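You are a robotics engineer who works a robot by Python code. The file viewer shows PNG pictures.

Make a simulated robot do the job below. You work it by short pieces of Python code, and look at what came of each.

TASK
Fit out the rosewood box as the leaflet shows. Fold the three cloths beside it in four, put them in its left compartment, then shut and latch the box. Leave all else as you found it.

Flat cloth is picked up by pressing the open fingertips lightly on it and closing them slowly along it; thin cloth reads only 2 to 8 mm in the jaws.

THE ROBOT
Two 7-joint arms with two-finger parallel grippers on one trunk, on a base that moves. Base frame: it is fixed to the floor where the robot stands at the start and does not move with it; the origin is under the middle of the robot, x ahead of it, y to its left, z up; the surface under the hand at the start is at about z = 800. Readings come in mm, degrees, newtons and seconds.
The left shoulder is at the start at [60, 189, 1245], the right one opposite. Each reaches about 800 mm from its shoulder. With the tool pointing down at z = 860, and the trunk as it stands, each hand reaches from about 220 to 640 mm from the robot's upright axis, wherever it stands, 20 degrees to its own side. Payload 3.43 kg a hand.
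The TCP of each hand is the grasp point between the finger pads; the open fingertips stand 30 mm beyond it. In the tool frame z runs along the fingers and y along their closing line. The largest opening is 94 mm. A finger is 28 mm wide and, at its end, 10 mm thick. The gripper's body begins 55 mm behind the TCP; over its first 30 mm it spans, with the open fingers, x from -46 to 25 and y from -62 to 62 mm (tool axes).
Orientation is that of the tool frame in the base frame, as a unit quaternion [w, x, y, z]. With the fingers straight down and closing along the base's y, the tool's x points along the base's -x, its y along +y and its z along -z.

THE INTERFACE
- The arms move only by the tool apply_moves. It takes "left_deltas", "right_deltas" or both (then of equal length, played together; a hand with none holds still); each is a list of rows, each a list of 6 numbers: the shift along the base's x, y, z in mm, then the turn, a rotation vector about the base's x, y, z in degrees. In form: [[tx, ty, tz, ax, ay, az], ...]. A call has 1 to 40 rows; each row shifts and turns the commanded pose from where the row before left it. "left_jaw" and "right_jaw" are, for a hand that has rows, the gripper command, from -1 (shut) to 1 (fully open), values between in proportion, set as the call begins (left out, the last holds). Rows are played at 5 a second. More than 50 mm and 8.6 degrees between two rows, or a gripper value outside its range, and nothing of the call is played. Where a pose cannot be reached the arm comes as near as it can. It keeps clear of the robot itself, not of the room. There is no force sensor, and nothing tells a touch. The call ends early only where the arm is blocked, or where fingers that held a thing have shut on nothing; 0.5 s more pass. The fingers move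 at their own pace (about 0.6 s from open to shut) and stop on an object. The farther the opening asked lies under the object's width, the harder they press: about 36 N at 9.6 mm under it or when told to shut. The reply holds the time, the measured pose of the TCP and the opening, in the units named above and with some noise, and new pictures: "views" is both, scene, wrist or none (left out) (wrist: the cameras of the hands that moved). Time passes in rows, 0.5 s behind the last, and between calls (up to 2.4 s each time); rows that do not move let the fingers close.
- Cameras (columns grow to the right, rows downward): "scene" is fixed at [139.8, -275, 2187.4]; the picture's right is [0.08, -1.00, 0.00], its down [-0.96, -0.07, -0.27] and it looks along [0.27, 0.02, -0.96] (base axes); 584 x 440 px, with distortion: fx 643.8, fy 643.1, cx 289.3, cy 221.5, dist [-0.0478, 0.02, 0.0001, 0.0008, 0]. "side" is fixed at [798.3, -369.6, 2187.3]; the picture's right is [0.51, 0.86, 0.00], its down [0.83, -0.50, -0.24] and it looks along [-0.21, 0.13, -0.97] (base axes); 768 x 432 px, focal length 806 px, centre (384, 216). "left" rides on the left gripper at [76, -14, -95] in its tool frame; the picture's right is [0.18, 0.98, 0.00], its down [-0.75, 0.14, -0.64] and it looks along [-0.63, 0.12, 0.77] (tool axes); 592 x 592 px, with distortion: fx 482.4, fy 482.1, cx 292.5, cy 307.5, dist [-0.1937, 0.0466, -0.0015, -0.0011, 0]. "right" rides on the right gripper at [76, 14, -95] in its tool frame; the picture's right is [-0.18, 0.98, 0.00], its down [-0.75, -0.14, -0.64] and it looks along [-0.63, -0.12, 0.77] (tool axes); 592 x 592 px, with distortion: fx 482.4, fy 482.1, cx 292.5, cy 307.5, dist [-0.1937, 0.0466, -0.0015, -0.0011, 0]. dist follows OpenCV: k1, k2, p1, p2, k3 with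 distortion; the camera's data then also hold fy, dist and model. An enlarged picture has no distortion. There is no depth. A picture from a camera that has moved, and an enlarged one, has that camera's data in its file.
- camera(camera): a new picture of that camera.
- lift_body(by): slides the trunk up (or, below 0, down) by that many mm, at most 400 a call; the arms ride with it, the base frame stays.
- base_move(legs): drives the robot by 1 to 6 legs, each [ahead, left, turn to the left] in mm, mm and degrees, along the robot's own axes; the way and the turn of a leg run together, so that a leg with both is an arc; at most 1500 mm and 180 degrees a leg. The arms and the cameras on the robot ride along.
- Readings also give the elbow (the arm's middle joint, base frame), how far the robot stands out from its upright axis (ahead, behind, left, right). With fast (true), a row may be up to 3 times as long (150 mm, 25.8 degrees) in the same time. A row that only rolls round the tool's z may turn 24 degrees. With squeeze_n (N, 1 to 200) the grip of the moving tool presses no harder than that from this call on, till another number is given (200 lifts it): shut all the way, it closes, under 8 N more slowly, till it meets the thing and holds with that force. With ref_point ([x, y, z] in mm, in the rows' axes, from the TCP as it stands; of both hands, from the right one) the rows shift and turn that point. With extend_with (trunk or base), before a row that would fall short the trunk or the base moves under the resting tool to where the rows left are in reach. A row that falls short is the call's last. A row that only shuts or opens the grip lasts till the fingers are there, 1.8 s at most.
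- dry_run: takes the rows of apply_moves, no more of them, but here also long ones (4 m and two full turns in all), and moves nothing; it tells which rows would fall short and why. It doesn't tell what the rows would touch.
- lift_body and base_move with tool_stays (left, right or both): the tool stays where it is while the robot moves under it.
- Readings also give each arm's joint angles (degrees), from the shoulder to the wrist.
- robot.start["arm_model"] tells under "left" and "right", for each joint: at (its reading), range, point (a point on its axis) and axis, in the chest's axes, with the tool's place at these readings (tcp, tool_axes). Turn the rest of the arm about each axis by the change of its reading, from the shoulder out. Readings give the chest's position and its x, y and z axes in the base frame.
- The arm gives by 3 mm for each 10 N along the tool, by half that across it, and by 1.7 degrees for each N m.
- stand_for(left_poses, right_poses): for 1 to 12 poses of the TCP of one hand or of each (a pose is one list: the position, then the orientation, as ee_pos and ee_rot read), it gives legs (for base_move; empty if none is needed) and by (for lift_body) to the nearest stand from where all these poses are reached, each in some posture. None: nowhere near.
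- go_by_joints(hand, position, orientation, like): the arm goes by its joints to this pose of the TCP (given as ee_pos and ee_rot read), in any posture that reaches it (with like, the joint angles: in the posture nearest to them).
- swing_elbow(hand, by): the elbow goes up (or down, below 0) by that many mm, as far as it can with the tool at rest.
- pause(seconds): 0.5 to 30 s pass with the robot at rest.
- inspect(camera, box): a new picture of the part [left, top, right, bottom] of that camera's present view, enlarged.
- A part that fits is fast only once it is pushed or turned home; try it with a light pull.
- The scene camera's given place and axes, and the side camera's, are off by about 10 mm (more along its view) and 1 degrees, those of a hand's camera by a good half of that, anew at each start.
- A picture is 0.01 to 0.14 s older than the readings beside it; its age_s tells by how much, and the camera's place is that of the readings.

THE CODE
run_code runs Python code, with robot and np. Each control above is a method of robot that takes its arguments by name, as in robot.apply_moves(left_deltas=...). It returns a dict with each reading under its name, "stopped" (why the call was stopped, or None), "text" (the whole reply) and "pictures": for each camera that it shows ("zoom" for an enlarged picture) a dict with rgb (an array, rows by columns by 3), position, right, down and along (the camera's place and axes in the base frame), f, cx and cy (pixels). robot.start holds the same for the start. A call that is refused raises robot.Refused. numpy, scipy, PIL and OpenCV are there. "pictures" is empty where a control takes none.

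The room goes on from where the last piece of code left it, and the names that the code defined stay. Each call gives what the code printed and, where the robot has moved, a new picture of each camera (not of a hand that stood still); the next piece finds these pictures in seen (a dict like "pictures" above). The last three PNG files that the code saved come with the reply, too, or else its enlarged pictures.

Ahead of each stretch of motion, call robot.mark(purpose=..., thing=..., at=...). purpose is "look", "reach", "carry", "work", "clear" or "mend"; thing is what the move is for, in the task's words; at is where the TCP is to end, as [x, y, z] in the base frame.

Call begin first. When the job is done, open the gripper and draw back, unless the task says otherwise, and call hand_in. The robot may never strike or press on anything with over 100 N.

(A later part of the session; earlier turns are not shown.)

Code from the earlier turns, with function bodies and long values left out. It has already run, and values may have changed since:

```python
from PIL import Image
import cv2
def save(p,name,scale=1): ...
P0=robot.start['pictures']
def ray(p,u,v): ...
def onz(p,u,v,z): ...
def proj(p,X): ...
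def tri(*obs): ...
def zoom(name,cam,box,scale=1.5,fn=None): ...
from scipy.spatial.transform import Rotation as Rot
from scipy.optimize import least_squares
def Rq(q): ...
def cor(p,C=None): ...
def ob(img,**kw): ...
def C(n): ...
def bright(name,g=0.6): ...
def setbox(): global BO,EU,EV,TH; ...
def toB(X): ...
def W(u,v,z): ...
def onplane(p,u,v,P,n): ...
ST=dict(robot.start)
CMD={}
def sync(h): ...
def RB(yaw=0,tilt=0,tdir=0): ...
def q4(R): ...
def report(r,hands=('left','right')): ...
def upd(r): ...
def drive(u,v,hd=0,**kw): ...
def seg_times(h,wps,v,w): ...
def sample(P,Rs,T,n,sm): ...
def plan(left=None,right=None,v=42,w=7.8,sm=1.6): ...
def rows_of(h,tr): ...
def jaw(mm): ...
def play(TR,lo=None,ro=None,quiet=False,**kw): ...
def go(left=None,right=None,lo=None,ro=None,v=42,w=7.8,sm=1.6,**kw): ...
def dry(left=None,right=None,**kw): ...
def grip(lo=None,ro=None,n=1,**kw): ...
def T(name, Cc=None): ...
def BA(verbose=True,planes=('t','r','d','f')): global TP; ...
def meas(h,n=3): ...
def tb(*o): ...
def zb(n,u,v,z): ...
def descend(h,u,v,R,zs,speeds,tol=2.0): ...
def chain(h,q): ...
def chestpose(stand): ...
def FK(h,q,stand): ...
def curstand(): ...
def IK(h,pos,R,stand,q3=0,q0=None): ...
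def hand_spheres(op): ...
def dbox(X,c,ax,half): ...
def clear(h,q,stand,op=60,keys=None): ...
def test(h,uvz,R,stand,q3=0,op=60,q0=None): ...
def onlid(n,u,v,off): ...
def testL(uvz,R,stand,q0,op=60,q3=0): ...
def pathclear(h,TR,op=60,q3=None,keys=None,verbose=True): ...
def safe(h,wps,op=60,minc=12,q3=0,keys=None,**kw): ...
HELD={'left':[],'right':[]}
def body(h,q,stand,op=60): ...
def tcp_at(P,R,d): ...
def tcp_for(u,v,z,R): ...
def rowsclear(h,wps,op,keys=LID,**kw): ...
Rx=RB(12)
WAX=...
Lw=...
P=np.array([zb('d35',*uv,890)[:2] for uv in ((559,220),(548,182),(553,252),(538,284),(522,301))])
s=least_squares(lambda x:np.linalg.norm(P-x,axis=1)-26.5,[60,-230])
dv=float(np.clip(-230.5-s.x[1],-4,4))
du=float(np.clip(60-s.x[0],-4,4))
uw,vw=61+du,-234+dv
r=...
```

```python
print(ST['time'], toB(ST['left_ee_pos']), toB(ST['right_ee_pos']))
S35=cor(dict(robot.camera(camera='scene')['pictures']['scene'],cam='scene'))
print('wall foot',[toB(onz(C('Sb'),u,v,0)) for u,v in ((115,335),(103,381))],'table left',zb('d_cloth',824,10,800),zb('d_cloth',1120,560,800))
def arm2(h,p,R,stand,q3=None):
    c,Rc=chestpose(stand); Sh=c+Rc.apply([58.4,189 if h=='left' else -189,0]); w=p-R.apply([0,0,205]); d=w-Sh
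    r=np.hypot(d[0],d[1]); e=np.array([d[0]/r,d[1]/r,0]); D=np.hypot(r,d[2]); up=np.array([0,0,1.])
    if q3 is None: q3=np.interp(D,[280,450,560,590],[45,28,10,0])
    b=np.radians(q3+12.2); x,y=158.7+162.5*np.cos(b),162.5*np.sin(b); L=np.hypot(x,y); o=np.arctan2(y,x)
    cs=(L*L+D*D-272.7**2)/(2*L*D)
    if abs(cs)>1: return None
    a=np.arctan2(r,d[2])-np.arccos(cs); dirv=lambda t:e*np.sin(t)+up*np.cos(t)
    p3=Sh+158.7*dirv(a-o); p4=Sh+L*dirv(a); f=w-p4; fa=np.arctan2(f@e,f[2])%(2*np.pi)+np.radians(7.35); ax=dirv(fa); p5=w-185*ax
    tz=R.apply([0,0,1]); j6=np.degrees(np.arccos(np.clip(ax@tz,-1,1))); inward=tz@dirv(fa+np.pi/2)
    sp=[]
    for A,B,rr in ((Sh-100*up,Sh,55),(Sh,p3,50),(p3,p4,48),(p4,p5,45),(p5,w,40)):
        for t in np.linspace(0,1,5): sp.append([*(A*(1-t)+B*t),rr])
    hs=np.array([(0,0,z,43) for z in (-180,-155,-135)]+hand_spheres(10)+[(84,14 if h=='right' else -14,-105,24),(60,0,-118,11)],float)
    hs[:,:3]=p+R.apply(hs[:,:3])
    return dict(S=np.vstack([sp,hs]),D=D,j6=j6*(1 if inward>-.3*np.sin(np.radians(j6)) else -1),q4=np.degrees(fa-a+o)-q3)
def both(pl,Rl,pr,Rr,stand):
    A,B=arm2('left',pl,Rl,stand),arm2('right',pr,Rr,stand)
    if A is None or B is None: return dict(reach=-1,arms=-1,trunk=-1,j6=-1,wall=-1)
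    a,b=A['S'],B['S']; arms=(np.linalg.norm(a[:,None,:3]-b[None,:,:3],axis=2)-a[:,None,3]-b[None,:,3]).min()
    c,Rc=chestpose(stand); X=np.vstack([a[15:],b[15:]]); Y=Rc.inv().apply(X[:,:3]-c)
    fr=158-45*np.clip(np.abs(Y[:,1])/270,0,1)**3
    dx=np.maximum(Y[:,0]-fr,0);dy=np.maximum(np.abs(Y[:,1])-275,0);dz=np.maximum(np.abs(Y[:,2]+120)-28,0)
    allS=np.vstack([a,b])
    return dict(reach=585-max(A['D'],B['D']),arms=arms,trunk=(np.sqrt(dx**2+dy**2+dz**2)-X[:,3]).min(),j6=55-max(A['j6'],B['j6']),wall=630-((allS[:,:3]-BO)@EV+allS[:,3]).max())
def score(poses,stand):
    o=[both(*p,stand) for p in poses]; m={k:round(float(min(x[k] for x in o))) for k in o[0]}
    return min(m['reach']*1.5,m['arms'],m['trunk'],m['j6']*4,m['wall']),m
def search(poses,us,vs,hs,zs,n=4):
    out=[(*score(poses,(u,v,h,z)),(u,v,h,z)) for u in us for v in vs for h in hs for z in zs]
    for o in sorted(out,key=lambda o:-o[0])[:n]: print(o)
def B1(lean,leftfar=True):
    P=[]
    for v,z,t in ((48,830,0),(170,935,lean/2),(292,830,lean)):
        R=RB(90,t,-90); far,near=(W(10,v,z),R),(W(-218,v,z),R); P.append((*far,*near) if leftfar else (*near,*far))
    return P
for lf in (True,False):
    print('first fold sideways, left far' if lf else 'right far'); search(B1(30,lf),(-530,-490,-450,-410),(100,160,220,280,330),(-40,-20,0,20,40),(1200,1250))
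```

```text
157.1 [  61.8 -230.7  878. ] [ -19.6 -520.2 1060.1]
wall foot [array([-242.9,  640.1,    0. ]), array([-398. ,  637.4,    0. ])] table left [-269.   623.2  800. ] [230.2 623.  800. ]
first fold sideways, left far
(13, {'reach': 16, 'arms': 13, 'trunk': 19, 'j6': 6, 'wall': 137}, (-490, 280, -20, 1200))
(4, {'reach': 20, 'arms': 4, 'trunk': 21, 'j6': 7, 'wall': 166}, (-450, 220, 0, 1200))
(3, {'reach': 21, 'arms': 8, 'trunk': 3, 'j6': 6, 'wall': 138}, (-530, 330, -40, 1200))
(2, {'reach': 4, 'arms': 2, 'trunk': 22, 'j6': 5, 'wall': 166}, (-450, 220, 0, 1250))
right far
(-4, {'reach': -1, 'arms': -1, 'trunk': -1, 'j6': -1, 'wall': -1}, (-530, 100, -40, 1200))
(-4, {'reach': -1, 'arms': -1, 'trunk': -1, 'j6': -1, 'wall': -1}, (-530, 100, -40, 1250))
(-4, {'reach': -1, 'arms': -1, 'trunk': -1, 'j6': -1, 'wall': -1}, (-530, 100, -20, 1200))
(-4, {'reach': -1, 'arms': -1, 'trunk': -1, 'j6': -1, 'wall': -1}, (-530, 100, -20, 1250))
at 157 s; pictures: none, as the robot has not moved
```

```python
def B1(lean,sgn,leftfar):
    P=[]; vs=(48,170,292) if sgn>0 else (292,170,62)
    for v,z,t in zip(vs,(830,935,830),(0,lean/2,lean)):
        R=RB(90*sgn,t,-90*sgn); far,near=(W(10,v,z),R),(W(-218,v,z),R); P.append((*far,*near) if leftfar else (*near,*far))
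    return P
for lean in (0,15):
    print('B1 +v',lean); search(B1(lean,1,True),(-530,-490,-450,-410),(160,220,280,330),(-45,-30,-15,0),(1200,1250),2)
    print('B1 +v right far',lean); search(B1(lean,1,False),(-490,-450,-410,-370),(-60,0,60,120),(15,30,45,60),(1200,1250),2)
for lean in (0,15,30):
    print('B1 -v',lean); search(B1(lean,-1,False),(-490,-450,-410,-370),(-100,-40,20,80),(15,30,45,60),(1200,1250),2)
def B2(lean,out):
    P=[]
    for u,z,t in ((15,830,0),(-104,935,lean/2),(-215,830,lean)):
        f=lambda s:Rot.from_rotvec(EU*np.radians(-s*out))*RB(-90*s,t,0)
        P.append((W(u,290,z),f(1),W(u,190,z),f(-1)))
    return P
print('B2'); search(B2(30,12),(-570,-530,-490),(180,240),(-20,0),(1200,1250),4)
```

```text
B1 +v 0
(44, {'reach': 37, 'arms': 44, 'trunk': 45, 'j6': 12, 'wall': 153}, (-530, 330, -45, 1200))
(30.0, {'reach': 20, 'arms': 49, 'trunk': 38, 'j6': 12, 'wall': 153}, (-530, 330, -45, 1250))
B1 +v right far 0
(42, {'reach': 32, 'arms': 70, 'trunk': 42, 'j6': 11, 'wall': 288}, (-450, -60, 45, 1200))
(29, {'reach': 57, 'arms': 47, 'trunk': 29, 'j6': 18, 'wall': 288}, (-490, -60, 60, 1200))
B1 +v 15
(25, {'reach': 22, 'arms': 25, 'trunk': 38, 'j6': 7, 'wall': 161}, (-530, 280, -30, 1200))
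(22, {'reach': 25, 'arms': 27, 'trunk': 22, 'j6': 9, 'wall': 242}, (-530, 160, -15, 1250))
B1 +v right far 15
(5, {'reach': 51, 'arms': 8, 'trunk': 5, 'j6': 6, 'wall': 240}, (-490, 120, 30, 1200))
(0, {'reach': 35, 'arms': 37, 'trunk': 2, 'j6': 0, 'wall': 245}, (-450, 0, 45, 1200))
B1 -v 0
(53, {'reach': 48, 'arms': 81, 'trunk': 53, 'j6': 15, 'wall': 230}, (-450, -100, 60, 1200))
(45.0, {'reach': 30, 'arms': 82, 'trunk': 52, 'j6': 16, 'wall': 230}, (-450, -100, 60, 1250))
B1 -v 15
(29, {'reach': 27, 'arms': 49, 'trunk': 29, 'j6': 9, 'wall': 230}, (-490, -100, 60, 1200))
(28, {'reach': 21, 'arms': 35, 'trunk': 29, 'j6': 7, 'wall': 230}, (-490, 20, 30, 1200))
B1 -v 30
(16, {'reach': 13, 'arms': 16, 'trunk': 31, 'j6': 4, 'wall': 230}, (-490, 80, 15, 1200))
(8, {'reach': 21, 'arms': 17, 'trunk': 8, 'j6': 7, 'wall': 230}, (-490, 20, 30, 1200))
B2
(26, {'reach': 23, 'arms': 26, 'trunk': 67, 'j6': 10, 'wall': 146}, (-570, 240, 0, 1200))
(25, {'reach': 47, 'arms': 27, 'trunk': 25, 'j6': 18, 'wall': 206}, (-530, 180, 0, 1200))
(16, {'reach': 29, 'arms': 16, 'trunk': 38, 'j6': 18, 'wall': 206}, (-530, 180, 0, 1250))
(15.0, {'reach': 10, 'arms': 27, 'trunk': 62, 'j6': 6, 'wall': 206}, (-570, 180, 0, 1200))
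at 157 s; pictures: none, as the robot has not moved
```

```python
def F1(lean,v0=59):
    P=[]
    for v,z,t in ((v0,830,0),(170,920,lean/2),(266,836,lean),(320,850,lean)):
        R=RB(0,t,-90); P.append((W(16,v,z),R,W(-227,v+7,z),R))
    return P
def F2(lean,out):
    P=[]
    for u,z,t in ((6,830,0),(-104,920,lean/2),(-200,836,lean),(-250,850,lean)):
        f=lambda s:Rot.from_rotvec(EU*np.radians(-s*out))*RB(-90*s,t,0)
        P.append((W(u,290,z),f(1),W(u,188,z),f(-1)))
    return P
G=((-570,-550,-530,-510,-490),(200,240,270,300),(-40,-30,-20,-10,0),(1170,1200))
print('F1');search(F1(10),*G,3); print('F2');search(F2(15,12),*G,3); print('both');search(F1(10)+F2(15,12),*G,4)
zoom('d_pe','side',[268,110,350,275],1.6)
zoom('d_y','side',[365,255,495,385],2)
```

```text
F1
(16, {'reach': 11, 'arms': 18, 'trunk': 35, 'j6': 4, 'wall': 141}, (-530, 300, -30, 1200))
(15, {'reach': 19, 'arms': 15, 'trunk': 41, 'j6': 4, 'wall': 141}, (-530, 300, -30, 1170))
(15, {'reach': 12, 'arms': 15, 'trunk': 36, 'j6': 4, 'wall': 147}, (-510, 270, -20, 1200))
F2
(33, {'reach': 32, 'arms': 33, 'trunk': 69, 'j6': 10, 'wall': 186}, (-570, 200, 0, 1170))
(33, {'reach': 24, 'arms': 33, 'trunk': 70, 'j6': 11, 'wall': 186}, (-570, 200, 0, 1200))
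(33, {'reach': 40, 'arms': 33, 'trunk': 71, 'j6': 12, 'wall': 146}, (-570, 240, 0, 1170))
both
(4, {'reach': 14, 'arms': 4, 'trunk': 14, 'j6': 2, 'wall': 199}, (-530, 200, -10, 1170))
(4, {'reach': 6, 'arms': 7, 'trunk': 14, 'j6': 1, 'wall': 199}, (-530, 200, -10, 1200))
(-4, {'reach': -1, 'arms': -1, 'trunk': -1, 'j6': -1, 'wall': -1}, (-570, 200, -30, 1200))
(-4, {'reach': -1, 'arms': -1, 'trunk': -1, 'j6': -1, 'wall': -1}, (-570, 200, -20, 1170))
at 157 s; pictures: d_pe.png, d_y.png
```

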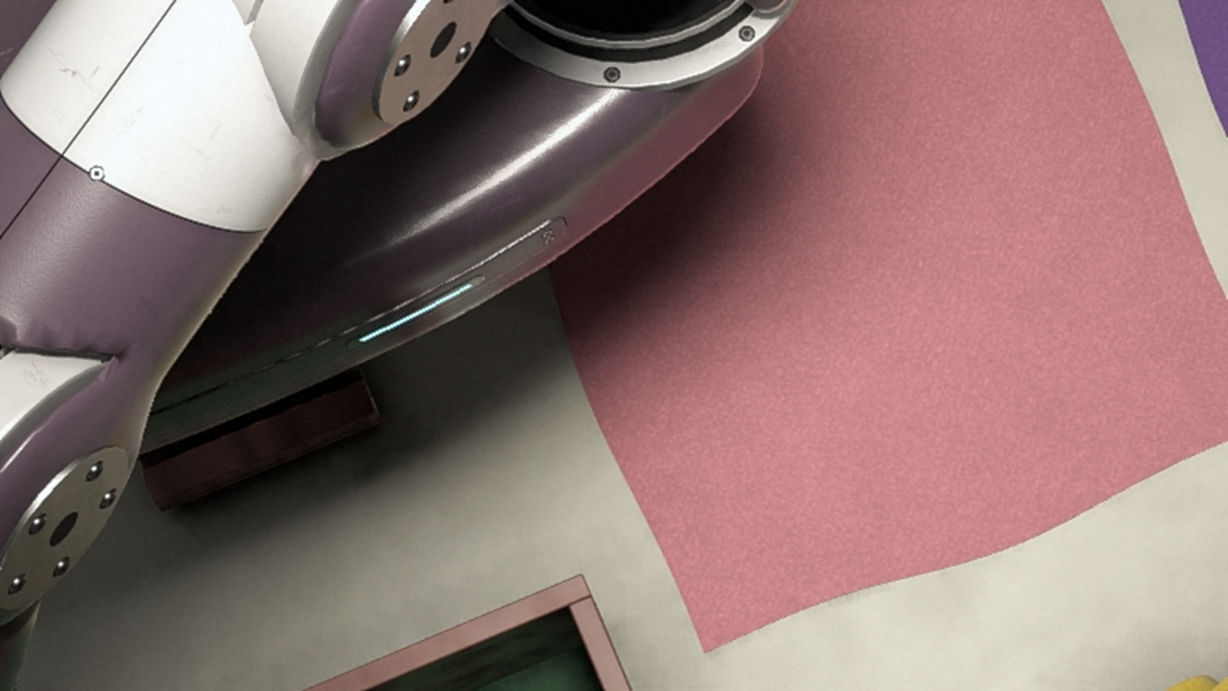

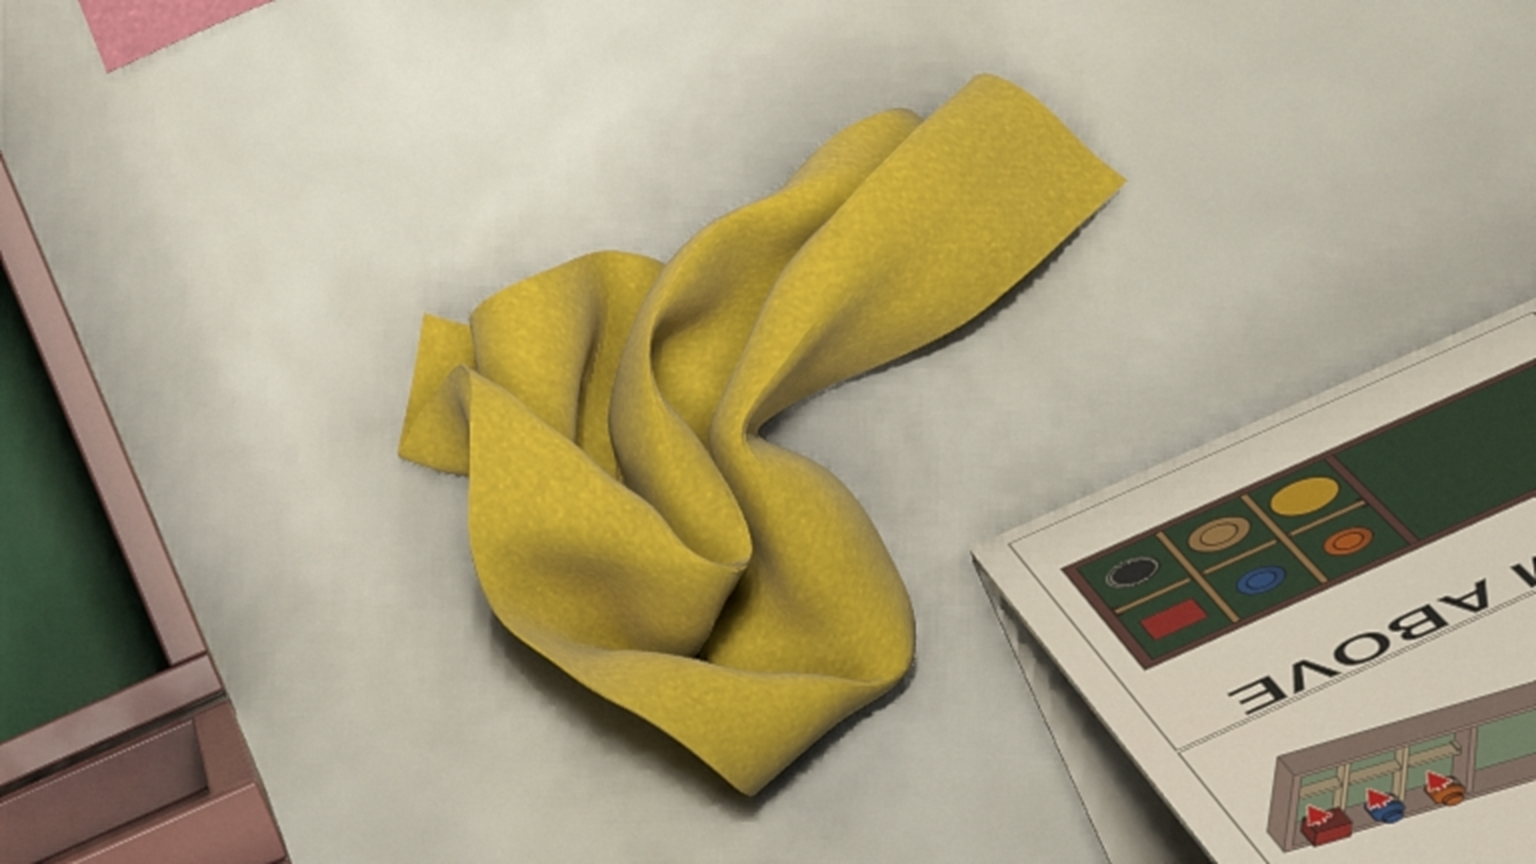

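```python
print('strip corners',zb('r_floor',557,107,30),zb('r_floor',712,150,30))
robot.mark(purpose='clear',thing='wax jar',at=W(70,-120,1020).tolist())
r=go(left=[(W(uw,vw,915),RB(-90),20),(W(uw+2,vw+12,955),RB(-85)),(W(95,-40,1030),RB(-10))],right=[(W(-15,-510,1060),RB(0)),(W(0,-470,1055),RB(5)),(W(40,-360,1040),RB(20))])
def drive_via(stops,**kw):
    x,y,h=ST['robot x, y, heading']; legs=[]
    for u,v,hd in stops:
        P=W(u,v,0); d=P[:2]-[x,y]; t=TH+hd-h; a=np.radians(h+t/2); s=np.sinc(np.radians(t)/2/np.pi)
        legs.append([float((d[0]*np.cos(a)+d[1]*np.sin(a))/s),float((-d[0]*np.sin(a)+d[1]*np.cos(a))/s),float(t)]); x,y,h=P[0],P[1],TH+hd
    print('legs',np.array(legs).round(0).tolist()); r=robot.base_move(legs=legs,**kw); upd(r); sync('left');sync('right'); report(r); return r
def trunk(z,**kw):
    r=robot.lift_body(by=float(z-ST['chest position'][2]),**kw); upd(r); sync('left');sync('right'); report(r); return r
robot.mark(purpose='reach',thing='pink cloth',at=W(16,59,830).tolist())
r=drive_via([(-470,10,-5),(-522,285,-27)])
r=trunk(1190)
zoom('d36','side',[50,235,370,432],1.5)
```

```text
strip corners [-199.1  241.2   30. ] [-171.8  345.3   30. ]
left B [  94.8  -40.4 1030.3] err [-0.2 -0.4  0.3] [ 0.1 -0.   0.2] open 61.6 q [-31.2   9.6  36.9 116.9  -0.3  16.6  22. ] elbowB [  -0.6   17.4 1485. ]
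right B [  40.6 -359.3 1040.2] err [0.7 0.6 0.2] [-0.2  0.1  0. ] open 41.9 q [ 24.5   6.2  29.5 138.3  -2.3   5.9 -42.3] elbowB [ -17.2 -331.3 1510.9]
t 160.5 baseB [-199.9  -84.7] -0.0 chest z 1244.4
legs [[-274.0, 83.0, -5.0], [-127.0, 252.0, -22.0]]
left B [-234.7  186.7 1029.9] err [0. 0. 0.] [0. 0. 0.] open 61.6 q [-31.3   9.6  36.9 116.9  -0.6  16.7  22.2] elbowB [-293.7  282.9 1485.1]
right B [-427.8  -72.5 1039.3] err [0. 0. 0.] [0. 0. 0.] open 41.9 q [ 24.6   6.2  29.4 138.4  -1.8   5.9 -42.9] elbowB [-467.1  -19.6 1510.9]
t 164.2 baseB [-519.5  282.2] -27.0 chest z 1244.1
left B [-234.7  188.7  976.9] err [0. 0. 0.] [0. 0. 0.] open 61.6 q [-31.3   9.7  36.6 117.   -0.6  16.7  22.2] elbowB [-293.8  283.8 1431. ]
right B [-427.7  -70.7  986.1] err [0. 0. 0.] [0. 0. 0.] open 41.9 q [ 24.5   6.   29.7 138.1  -1.8   6.1 -42.7] elbowB [-467.1  -19.7 1456.9]
t 165.4 baseB [-519.6  282. ] -27.0 chest z 1189.9
at 165 s; pictures: scene, right, left, side, d36.png
```

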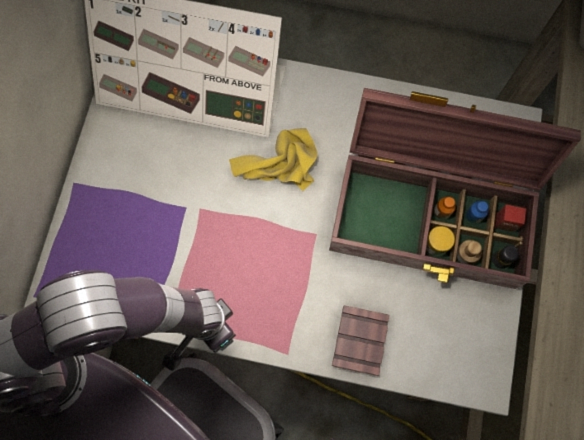

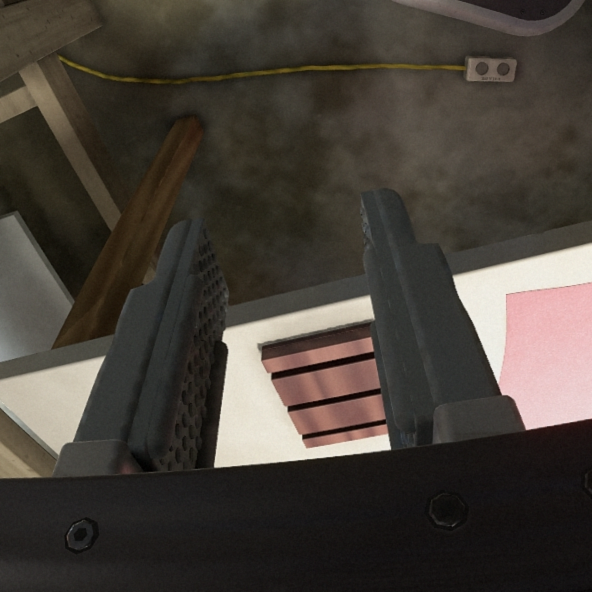

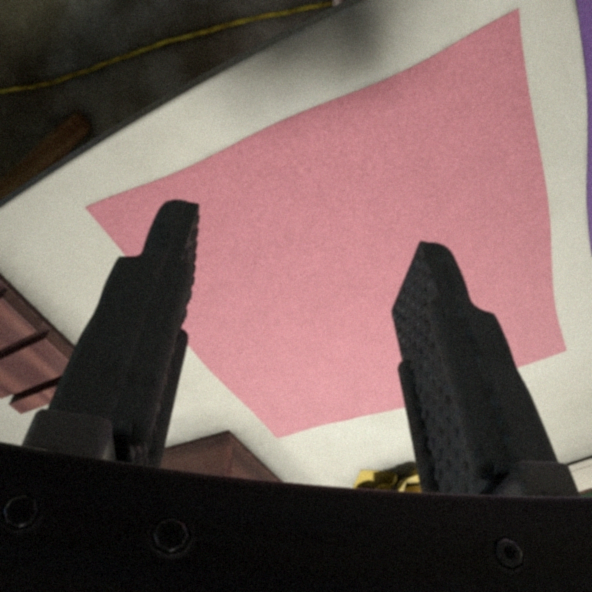

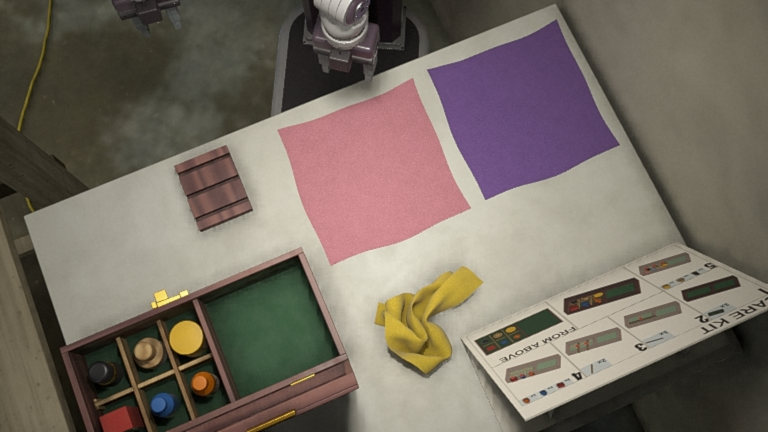

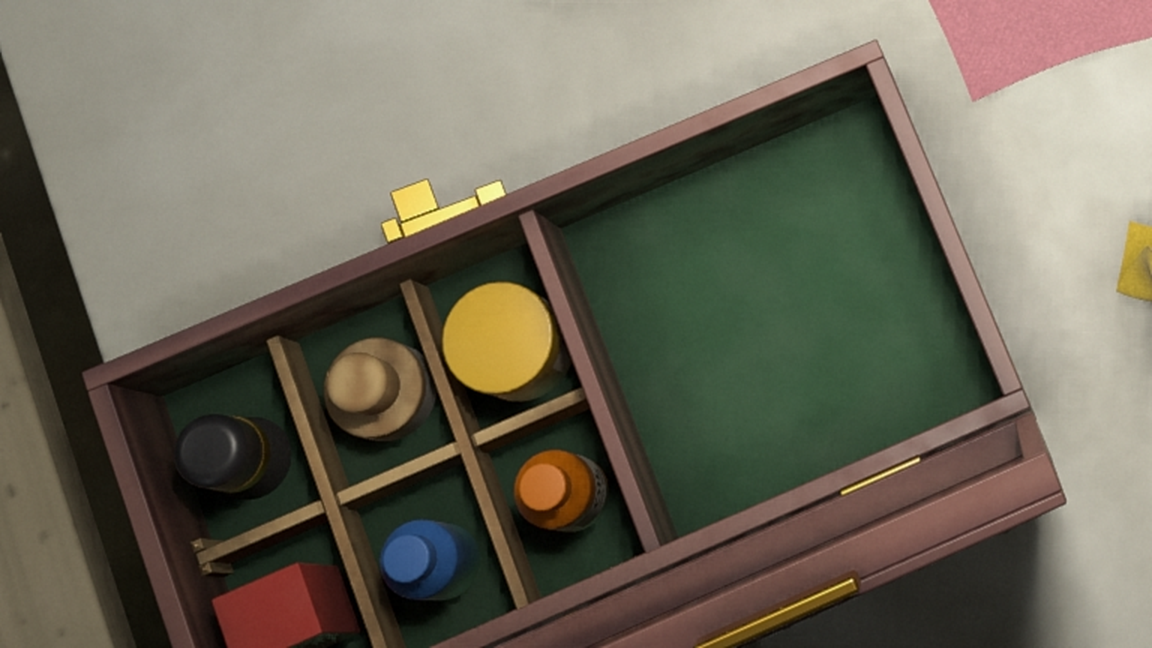

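```python
def drywp(left=None,right=None):
    a={}
    for h,wp in (('left',left),('right',right)):
        if wp: a[h+'_deltas']=rows_of(h,[(w[0],w[1]) for w in wp])
    t=robot.dry_run(**a)['text']; print(t); return 'every row' in t
def arc(p0,p1,H,lean,yaw,td,n=8,R1=None):
    out=[]
    for s in np.linspace(-1,1,n+1)[1:]:
        f=(s+1)/2; p=np.array(p0)*(1-f)+np.array(p1)*f+[0,0,H*(1-abs(s)**1.6)]
        out.append((W(*p),RB(yaw,lean*f,td) if R1 is None else R1(f)))
    return out
Lw=[(W(-60,110,940),RB(0)),(W(14,62,875),RB(0))]; Rw=[(W(-270,20,935),RB(0)),(W(-227,66,875),RB(0))]
for lean in (0,10,20):
    Lf=Lw+[(W(16,59,830),RB(0))]+arc((16,75,830),(18,264,836),88,lean,0,-90)+[(W(18,320,845),RB(0,lean,-90)),(W(18,320,890),RB(0,lean,-90))]
    Rf=Rw+[(W(-227,66,830),RB(0))]+arc((-227,82,830),(-223,271,836),88,lean,0,-90)+[(W(-223,327,845),RB(0,lean,-90)),(W(-223,327,890),RB(0,lean,-90))]
    print(lean); ok=drywp(Lf,Rf)
    if lean==0: ok0=ok
if ok0:
    r=go(Lw,Rw,lo=32,ro=32)
    zoom('l37','left',[100,0,500,400],1.6); zoom('r37','right',[100,0,500,400],1.6)
```

```text
0
right hand would fall short: row 13 (row 13: the arm would meet the robot's body; short by 20.0 mm and 0.0 degrees; the last pose is in reach with the trunk moved by 150.0 mm; with extend_with the robot looks for a place from which the rows are in reach)
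10
right hand would fall short: row 13 (row 13: the arm would meet the robot's body; short by 17.0 mm and 0.0 degrees; the last pose is in reach with the trunk moved by 50.0 mm; with extend_with the robot looks for a place from which the rows are in reach)
20
right hand would fall short: row 13 (row 13: the arm would meet the robot's body; short by 11.0 mm and 0.0 degrees; the last pose is in reach with the trunk moved by 50.0 mm; with extend_with the robot looks for a place from which the rows are in reach)
at 165 s; pictures: scene, side
```

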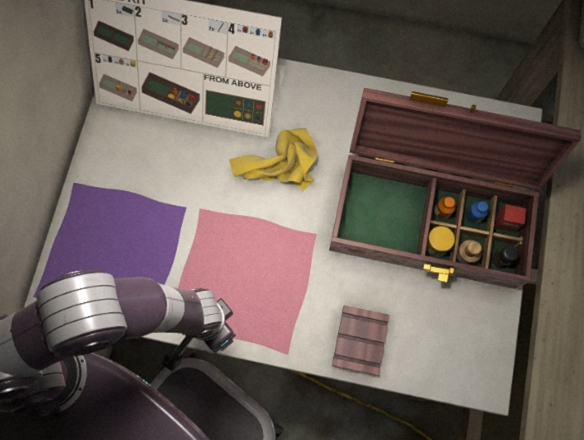

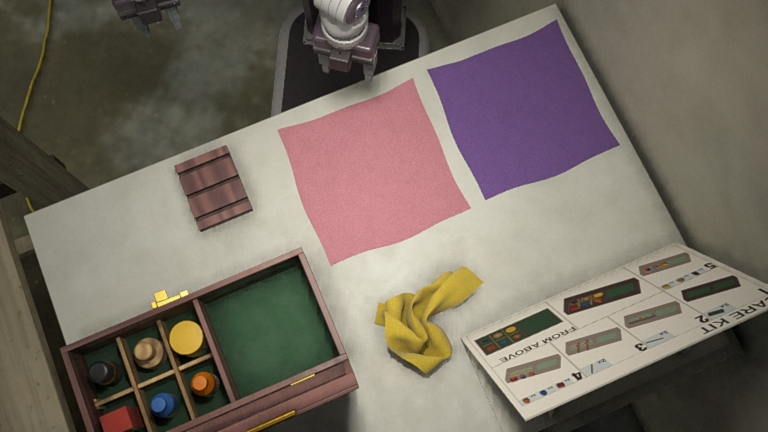

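```python
r=go(Lw,Rw,lo=32,ro=32)
zoom('l37','left',[100,0,500,400],1.6); zoom('r37','right',[100,0,500,400],1.6)
```

```text
left B [ 14.4  62.6 874.1] err [ 0.5  0.6 -0.9] [-0.1  0.1 -0.2] open 33.6 q [-15.4  68.8  11.5  52.2   0.1  47.3  42.3] elbowB [-151.1  214.7 1237.9]
right B [-226.8   65.1  874.9] err [ 0.1 -0.9 -0.1] [ 0.1 -0.   0.1] open 32.0 q [-23.2  36.3  31.4 104.7   0.1   7.5  -4.1] elbowB [-298.7   71.1 1344.9]
t 168.4 baseB [-519.6  282.1] -27.0 chest z 1187.9
at 168 s; pictures: scene, right, left, side, l37.png, r37.png
```

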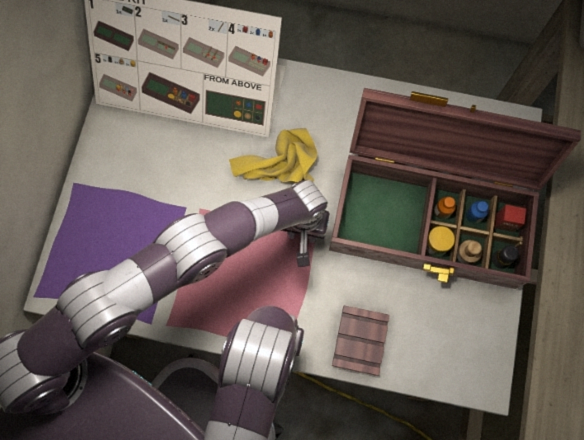

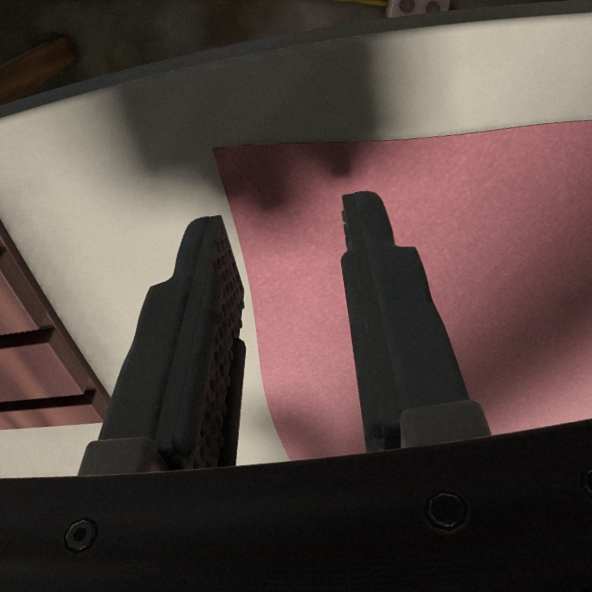

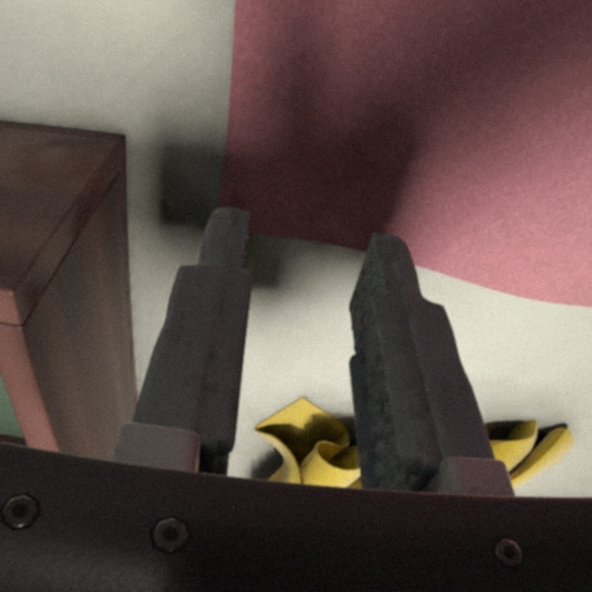

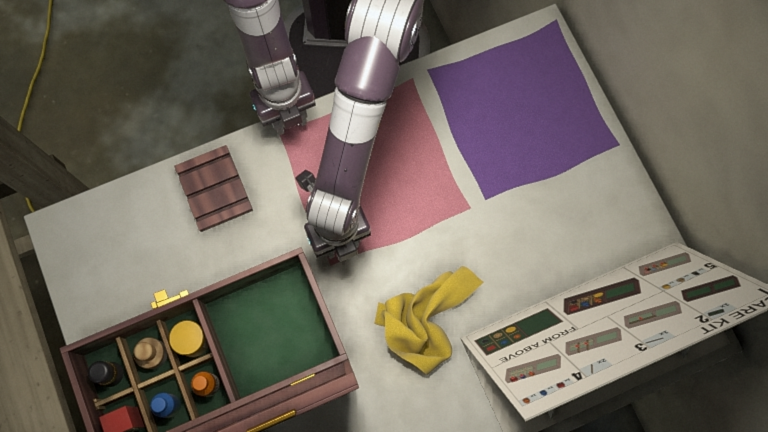

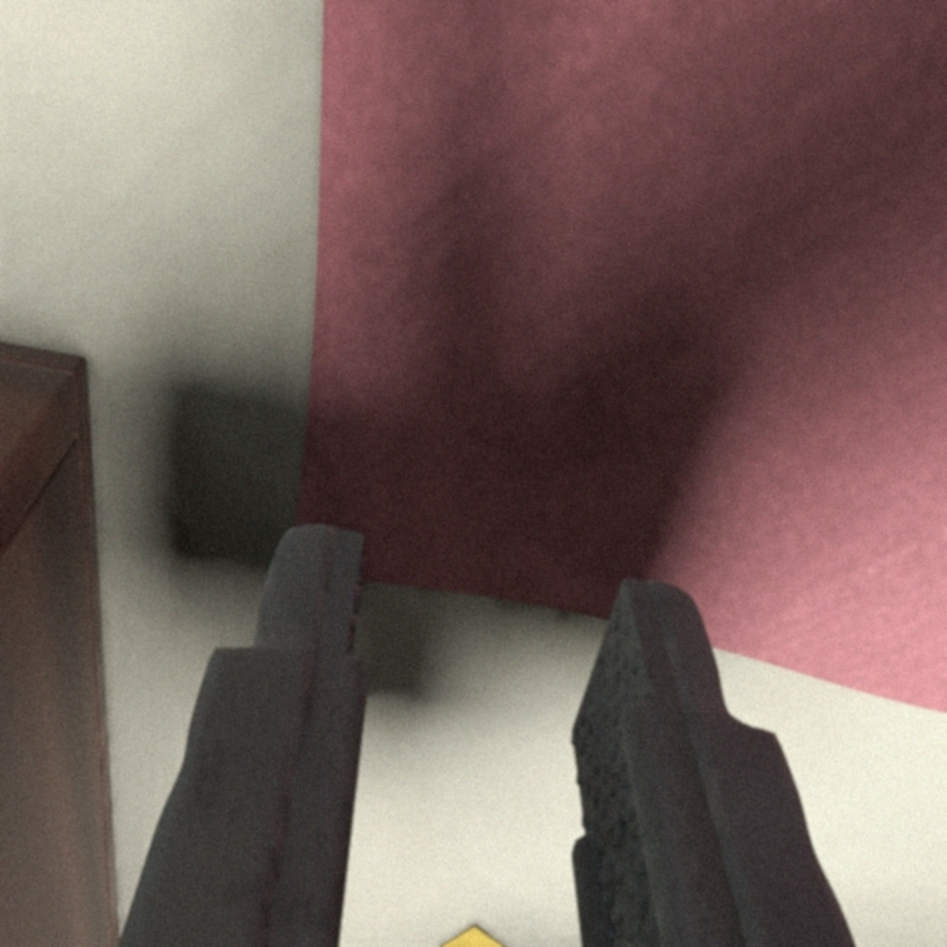

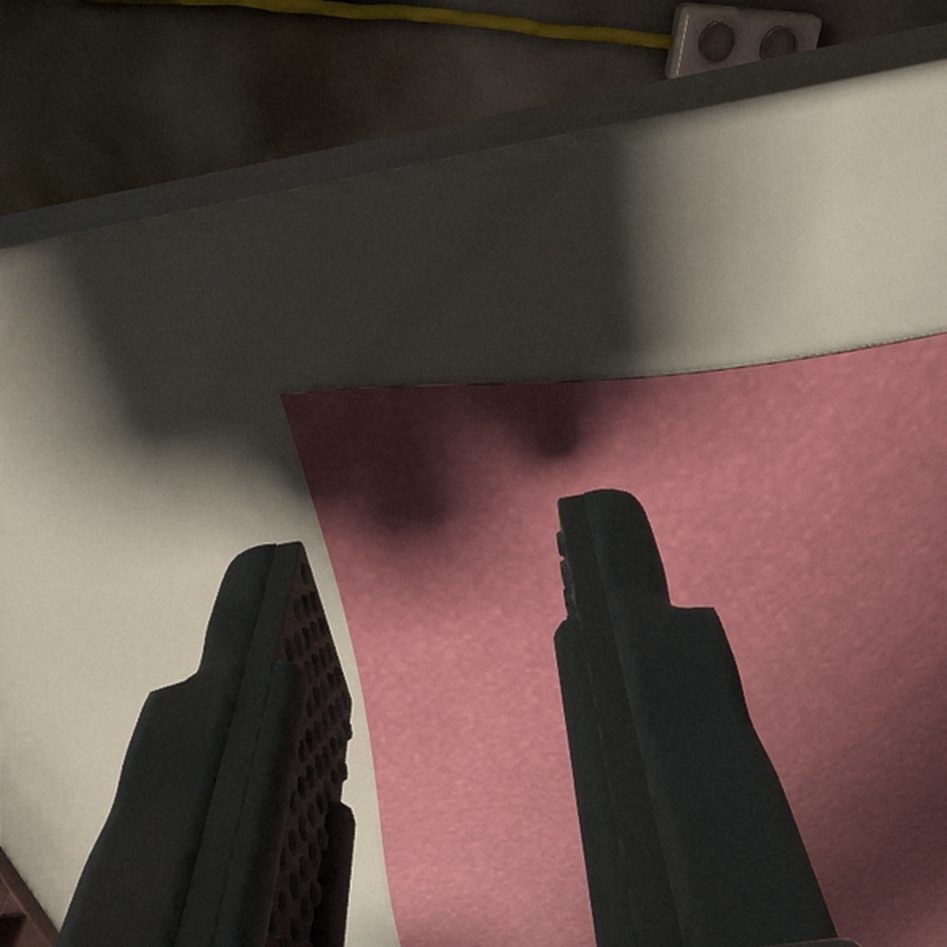

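```python
print('left: edge',zb('l37',298,510,803),zb('l37',310,400,803),'far edge',zb('l37',365,582,803),zb('l37',600,615,803),'box',zb('l37',86,357,803))
print('right: corner',zb('r37',280,393,803),zb('r37',325,545,803),zb('r37',600,378,803))
def ortho(name,cam,ur,vr,z=802,s=3,g=1.0,src=None):
    if src is None:
        p0=cor(dict(P0[cam])); px=proj(p0,[W(u,v,z) for u in ur for v in vr]); Hh,Ww=P0[cam]['rgb'].shape[:2]
        box=[int(max(0,px[:,0].min())),int(max(0,px[:,1].min())),int(min(Ww,px[:,0].max())),int(min(Hh,px[:,1].max()))]
        zoom(name+'_src',cam,box,1.0,fn='/tmp/_z.png'); src=name+'_src'
    p=C(src); U,V=np.meshgrid(np.arange(ur[1],ur[0],-1/s),np.arange(vr[1],vr[0],-1/s),indexing='ij')
    X=BO+U.reshape(-1,1)*EU+V.reshape(-1,1)*EV+[0,0,z]; m=proj(p,X).astype(np.float32).reshape(*U.shape,2)
    im=cv2.remap(np.ascontiguousarray(p['rgb']),m[...,0],m[...,1],cv2.INTER_CUBIC); im=(255*(im/255.)**g).astype(np.uint8)
    for u in range(int(np.ceil(ur[0]/50))*50,int(ur[1]),50):
        y=int((ur[1]-u)*s); cv2.putText(im,str(u),(2,y-3),0,.5,(0,0,255),1)
        for v in range(int(np.ceil(vr[0]/50))*50,int(vr[1]),50): cv2.drawMarker(im,(int((vr[1]-v)*s),y),(0,0,255),cv2.MARKER_CROSS,9,1)
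    for v in range(int(np.ceil(vr[0]/50))*50,int(vr[1]),50): cv2.putText(im,str(v),(int((vr[1]-v)*s)-12,14),0,.5,(0,0,255),1)
    Image.fromarray(im).save(name+'.png'); return im
le=zb('l37',298,510,803)[1]; lf=zb('l37',365,582,803)[0]; rc=zb('r37',280,393,803)
gl=np.array([lf-15,le+8+16.5]); gr=np.array([rc[0]+17,rc[1]+8+16]); print(gl,gr)
robot.mark(purpose='reach',thing='pink cloth',at=W(*gl,831).tolist())
r=go([(W(*gl,845),RB(0),15),(W(*gl,830.5),RB(0),6)],[(W(*gr,845),RB(0),15),(W(*gr,830.5),RB(0),6)])
```

```text
left: edge [ 22.   33.3 803. ] [  2.2  33.5 803. ] far edge [ 34.2  46.5 803. ] [ 33.2  90.5 803. ] box [  1.7  -1.5 803. ]
right: corner [-244.6   41.2  803. ] [-216.6   41.2  803. ] [-238.    91.9  803. ]
[19.2 57.8] [-227.6   65.2]
left B [ 20.1  57.8 836.5] err [ 0.9 -0.1  6. ] [-0.1  0.2 -0.2] open 30.6 q [-15.3  78.6   8.5  43.9   0.2  49.1  42.1] elbowB [-146.6  211.3 1193.1]
right B [-228.1   65.3  830.4] err [-0.4  0.2 -0.1] [0.  0.  0.1] open 32.0 q [-23.1  44.1  33.2  99.1   0.3   3.6  -4.4] elbowB [-280.3   68.7 1303.7]
t 170.3 baseB [-519.6  282.1] -27.0 chest z 1188.5
at 170 s; pictures: scene, right, left, side
```

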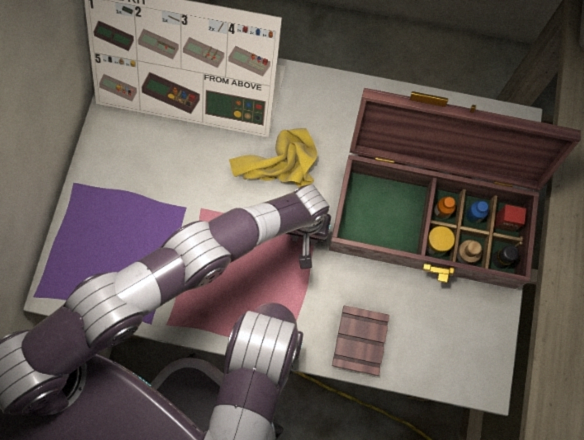

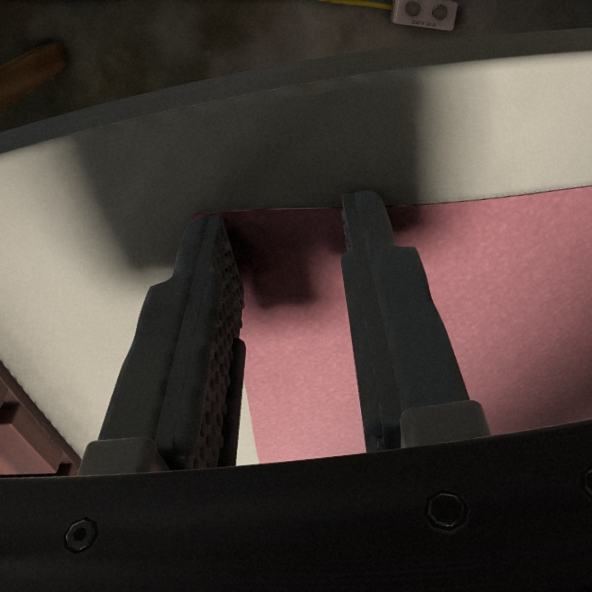

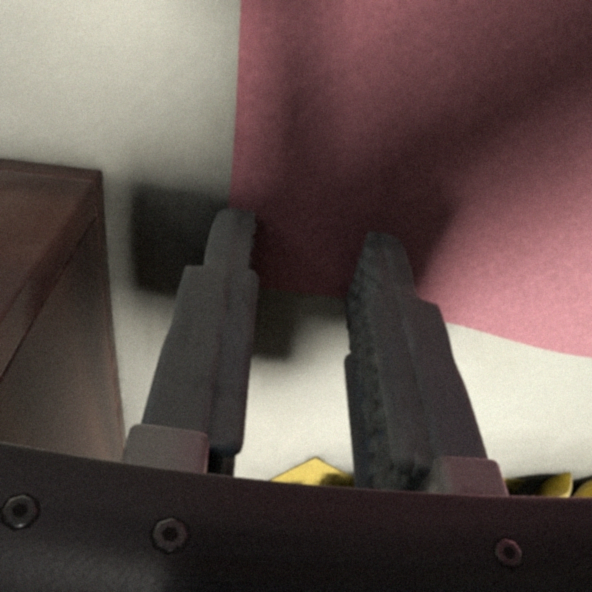

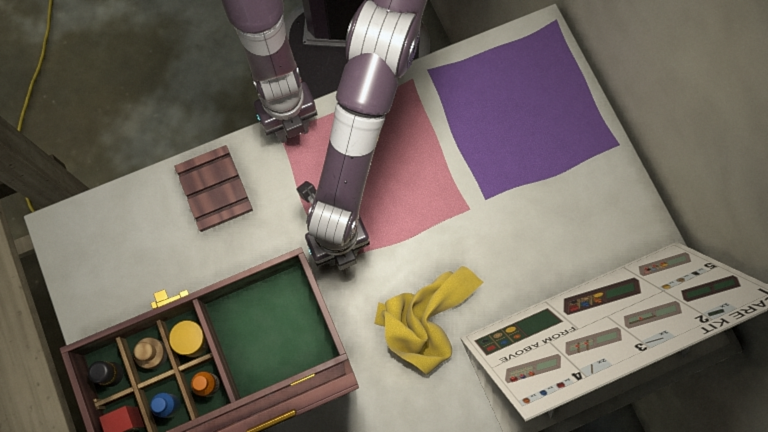

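```python
def settle(hs,depth=2.0,step=3.0,maxn=4):
    """bring the tips to a light press: depth mm under the contact"""
    for k in range(maxn):
        wp={};done=True
        for h in hs:
            p,R=CMD[h]; e=ST[h+'_ee_pos'][2]-p[2]
            if e<1.1: wp[h]=[(p-[0,0,step],R,4)]; done=False
            elif abs(e-depth)>1.3: wp[h]=[(p+[0,0,e-depth],R,4)]; done=False
        if done: break
        go(**wp,sm=1,quiet=True)
    print({h:(round(ST[h+'_ee_pos'][2],1),round(ST[h+'_ee_pos'][2]-CMD[h][0][2],1)) for h in hs})
r=go([(W(*gl,834.5),RB(0),4)],[(W(gr[0]+2,gr[1],827),RB(0),4)],sm=1)
settle(['left','right'])
def pinch(hs,shift,rows=5,n=7):
    TR={h:[(CMD[h][0]+np.array(shift[h])*min(1,(k+1)/(rows-1)),CMD[h][1]) for k in range(rows)] for h in hs}
    return play(TR,lo=0 if 'left' in hs else None,ro=0 if 'right' in hs else None,squeeze_n=n)
r=pinch(['left','right'],{'left':EV*14,'right':EV*14})
zoom('l38','left',[130,80,470,420],1.5); bright('l38',.7); zoom('r38','right',[130,80,470,420],1.5); bright('r38',.7)
```

```text
left B [ 20.   57.8 836.5] err [ 0.8 -0.1  2. ] [-0.1  0.2 -0.3] open 30.6 q [-15.3  78.4   8.6  44.1   0.2  48.9  42.1] elbowB [-147.4  211.  1194. ]
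right B [-226.4   65.   830. ] err [-0.8 -0.1  3. ] [0.  0.2 0.1] open 32.0 q [-23.   44.4  33.   98.7   0.3   4.1  -4.4] elbowB [-279.4   68.9 1303.1]
t 171.1 baseB [-519.6  282.1] -27.0 chest z 1188.4
{'left': (836.5, np.float64(2.0)), 'right': (830.0, np.float64(3.0))}
left B [ 20.2  71.9 836.5] err [1. 0. 2.] [-0.4 -0.1 -0.2] open 12.9 q [-14.2  74.6  11.4  48.4   0.2  45.3  41. ] elbowB [-144.3  217.4 1207. ]
right B [-225.1   78.6  829.9] err [ 0.4 -0.7  2.9] [-0.  -0.1  0.1] open 11.7 q [-25.6  44.2  33.   99.   -0.5   3.5  -1.1] elbowB [-278.8   80.8 1303.1]
t 172.6 baseB [-519.6  282.1] -27.0 chest z 1188.1
at 173 s; pictures: scene, right, left, side, l38.png, r38.png
```

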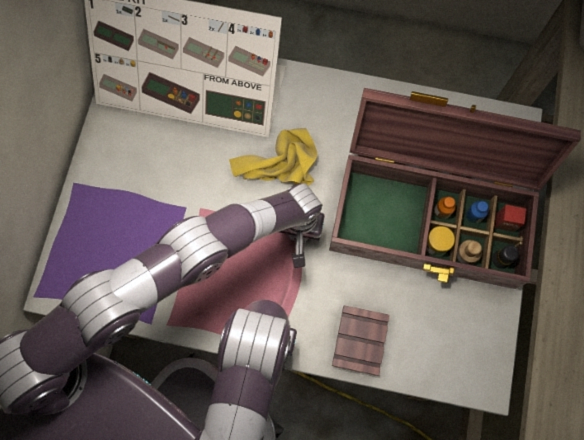

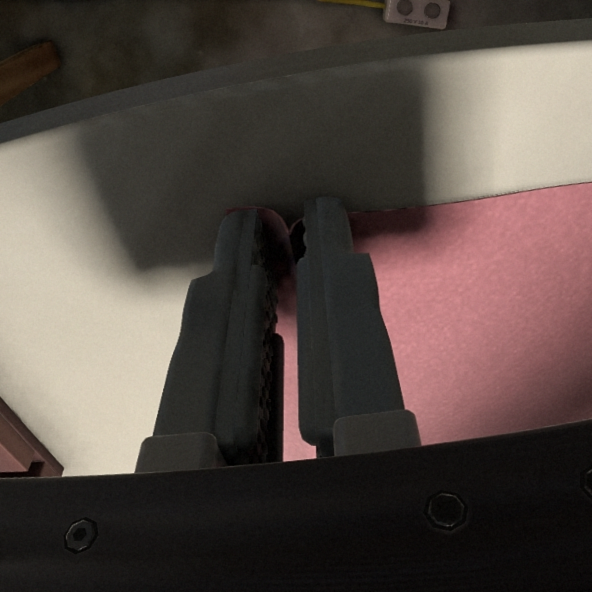

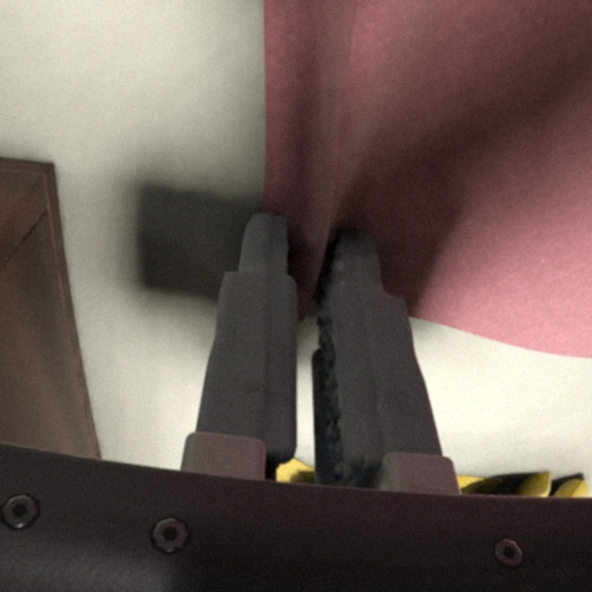

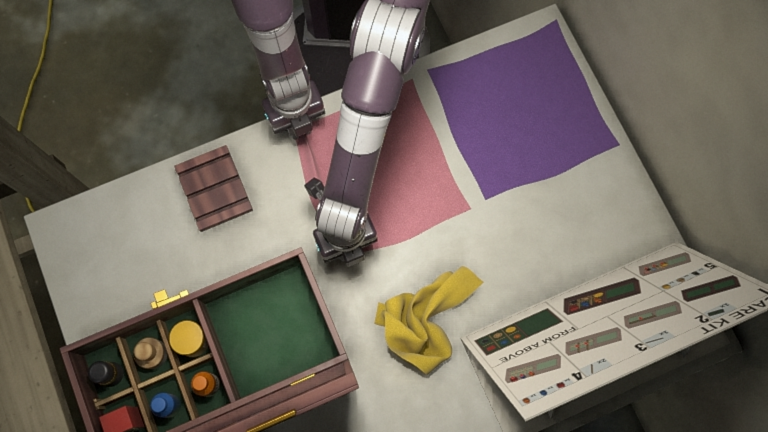

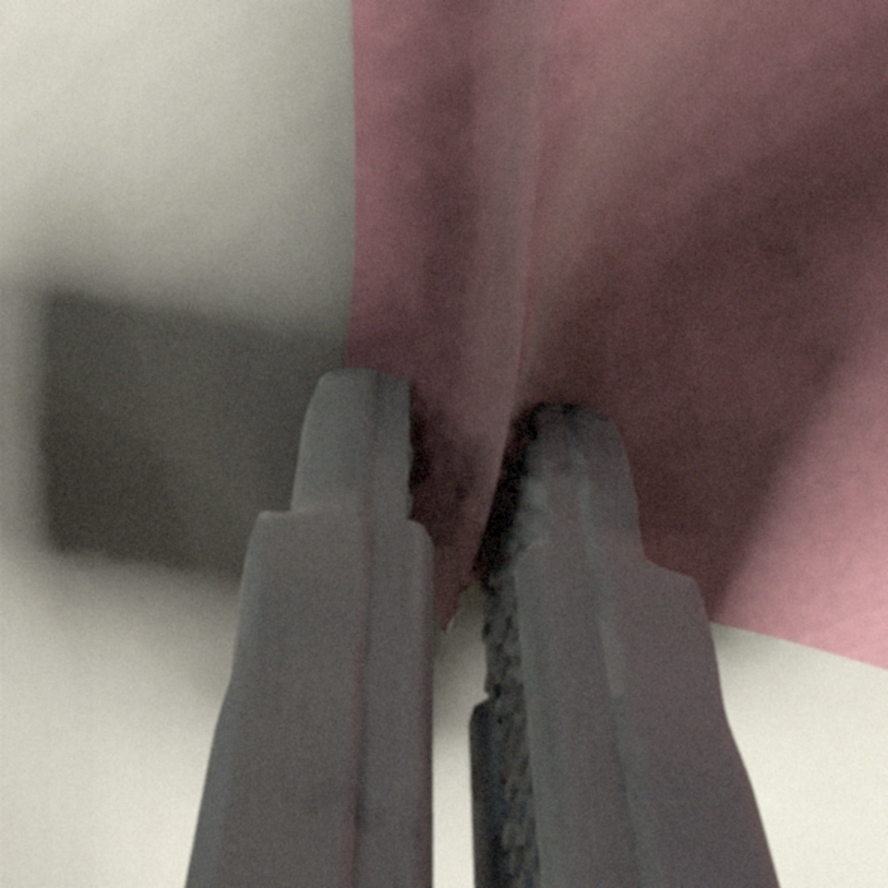

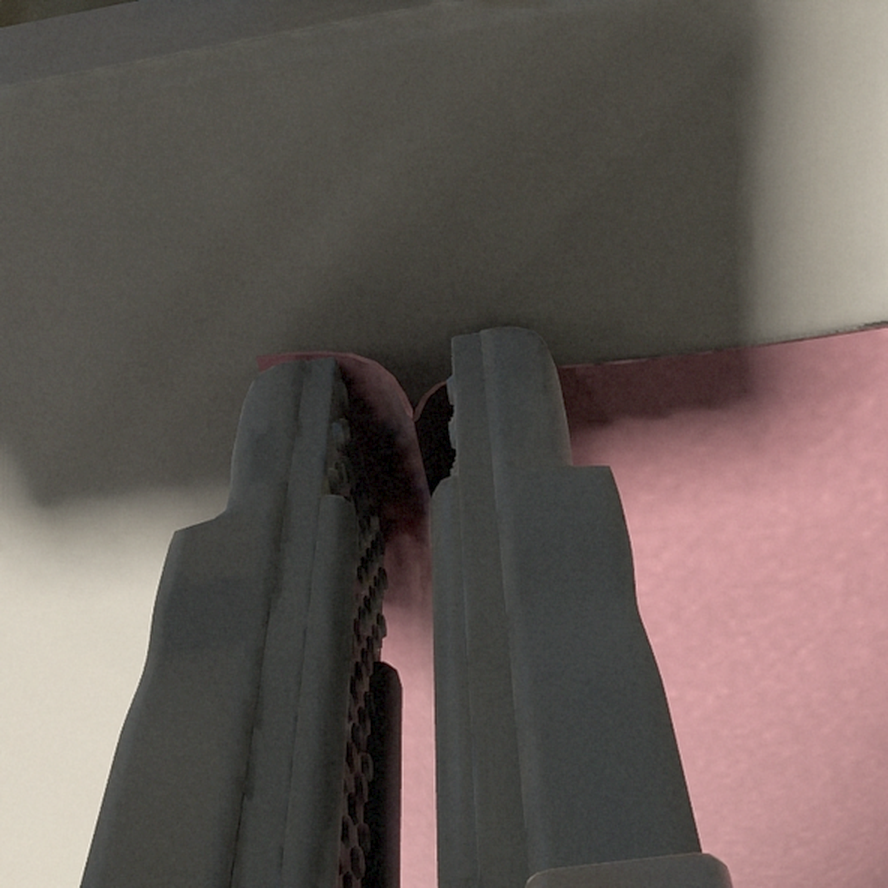

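```python
r=grip(lo=0,ro=0,n=3,squeeze_n=25)
zoom('l39','left',[130,80,470,420],1.3); bright('l39',.7); zoom('r39','right',[130,80,470,420],1.3); bright('r39',.7)
_=ortho('o39','side',(-280,80),(-10,350))
```

```text
left B [ 20.2  72.4 836.7] err [1.1 0.5 2.2] [-0.4 -0.1 -0.2] open 2.1 q [-14.2  74.6  11.4  48.4   0.2  45.3  40.9] elbowB [-144.3  217.4 1207. ]
right B [-225.1   78.9  829.9] err [ 0.5 -0.4  2.9] [-0.  -0.1  0.2] open 2.1 q [-25.6  44.3  33.1  98.9  -0.2   3.6  -1.5] elbowB [-278.8   80.8 1303.1]
t 173.7 baseB [-519.6  282.1] -27.0 chest z 1188.1
at 174 s; pictures: scene, right, left, side, r39.png, _z.png, o39.png
```

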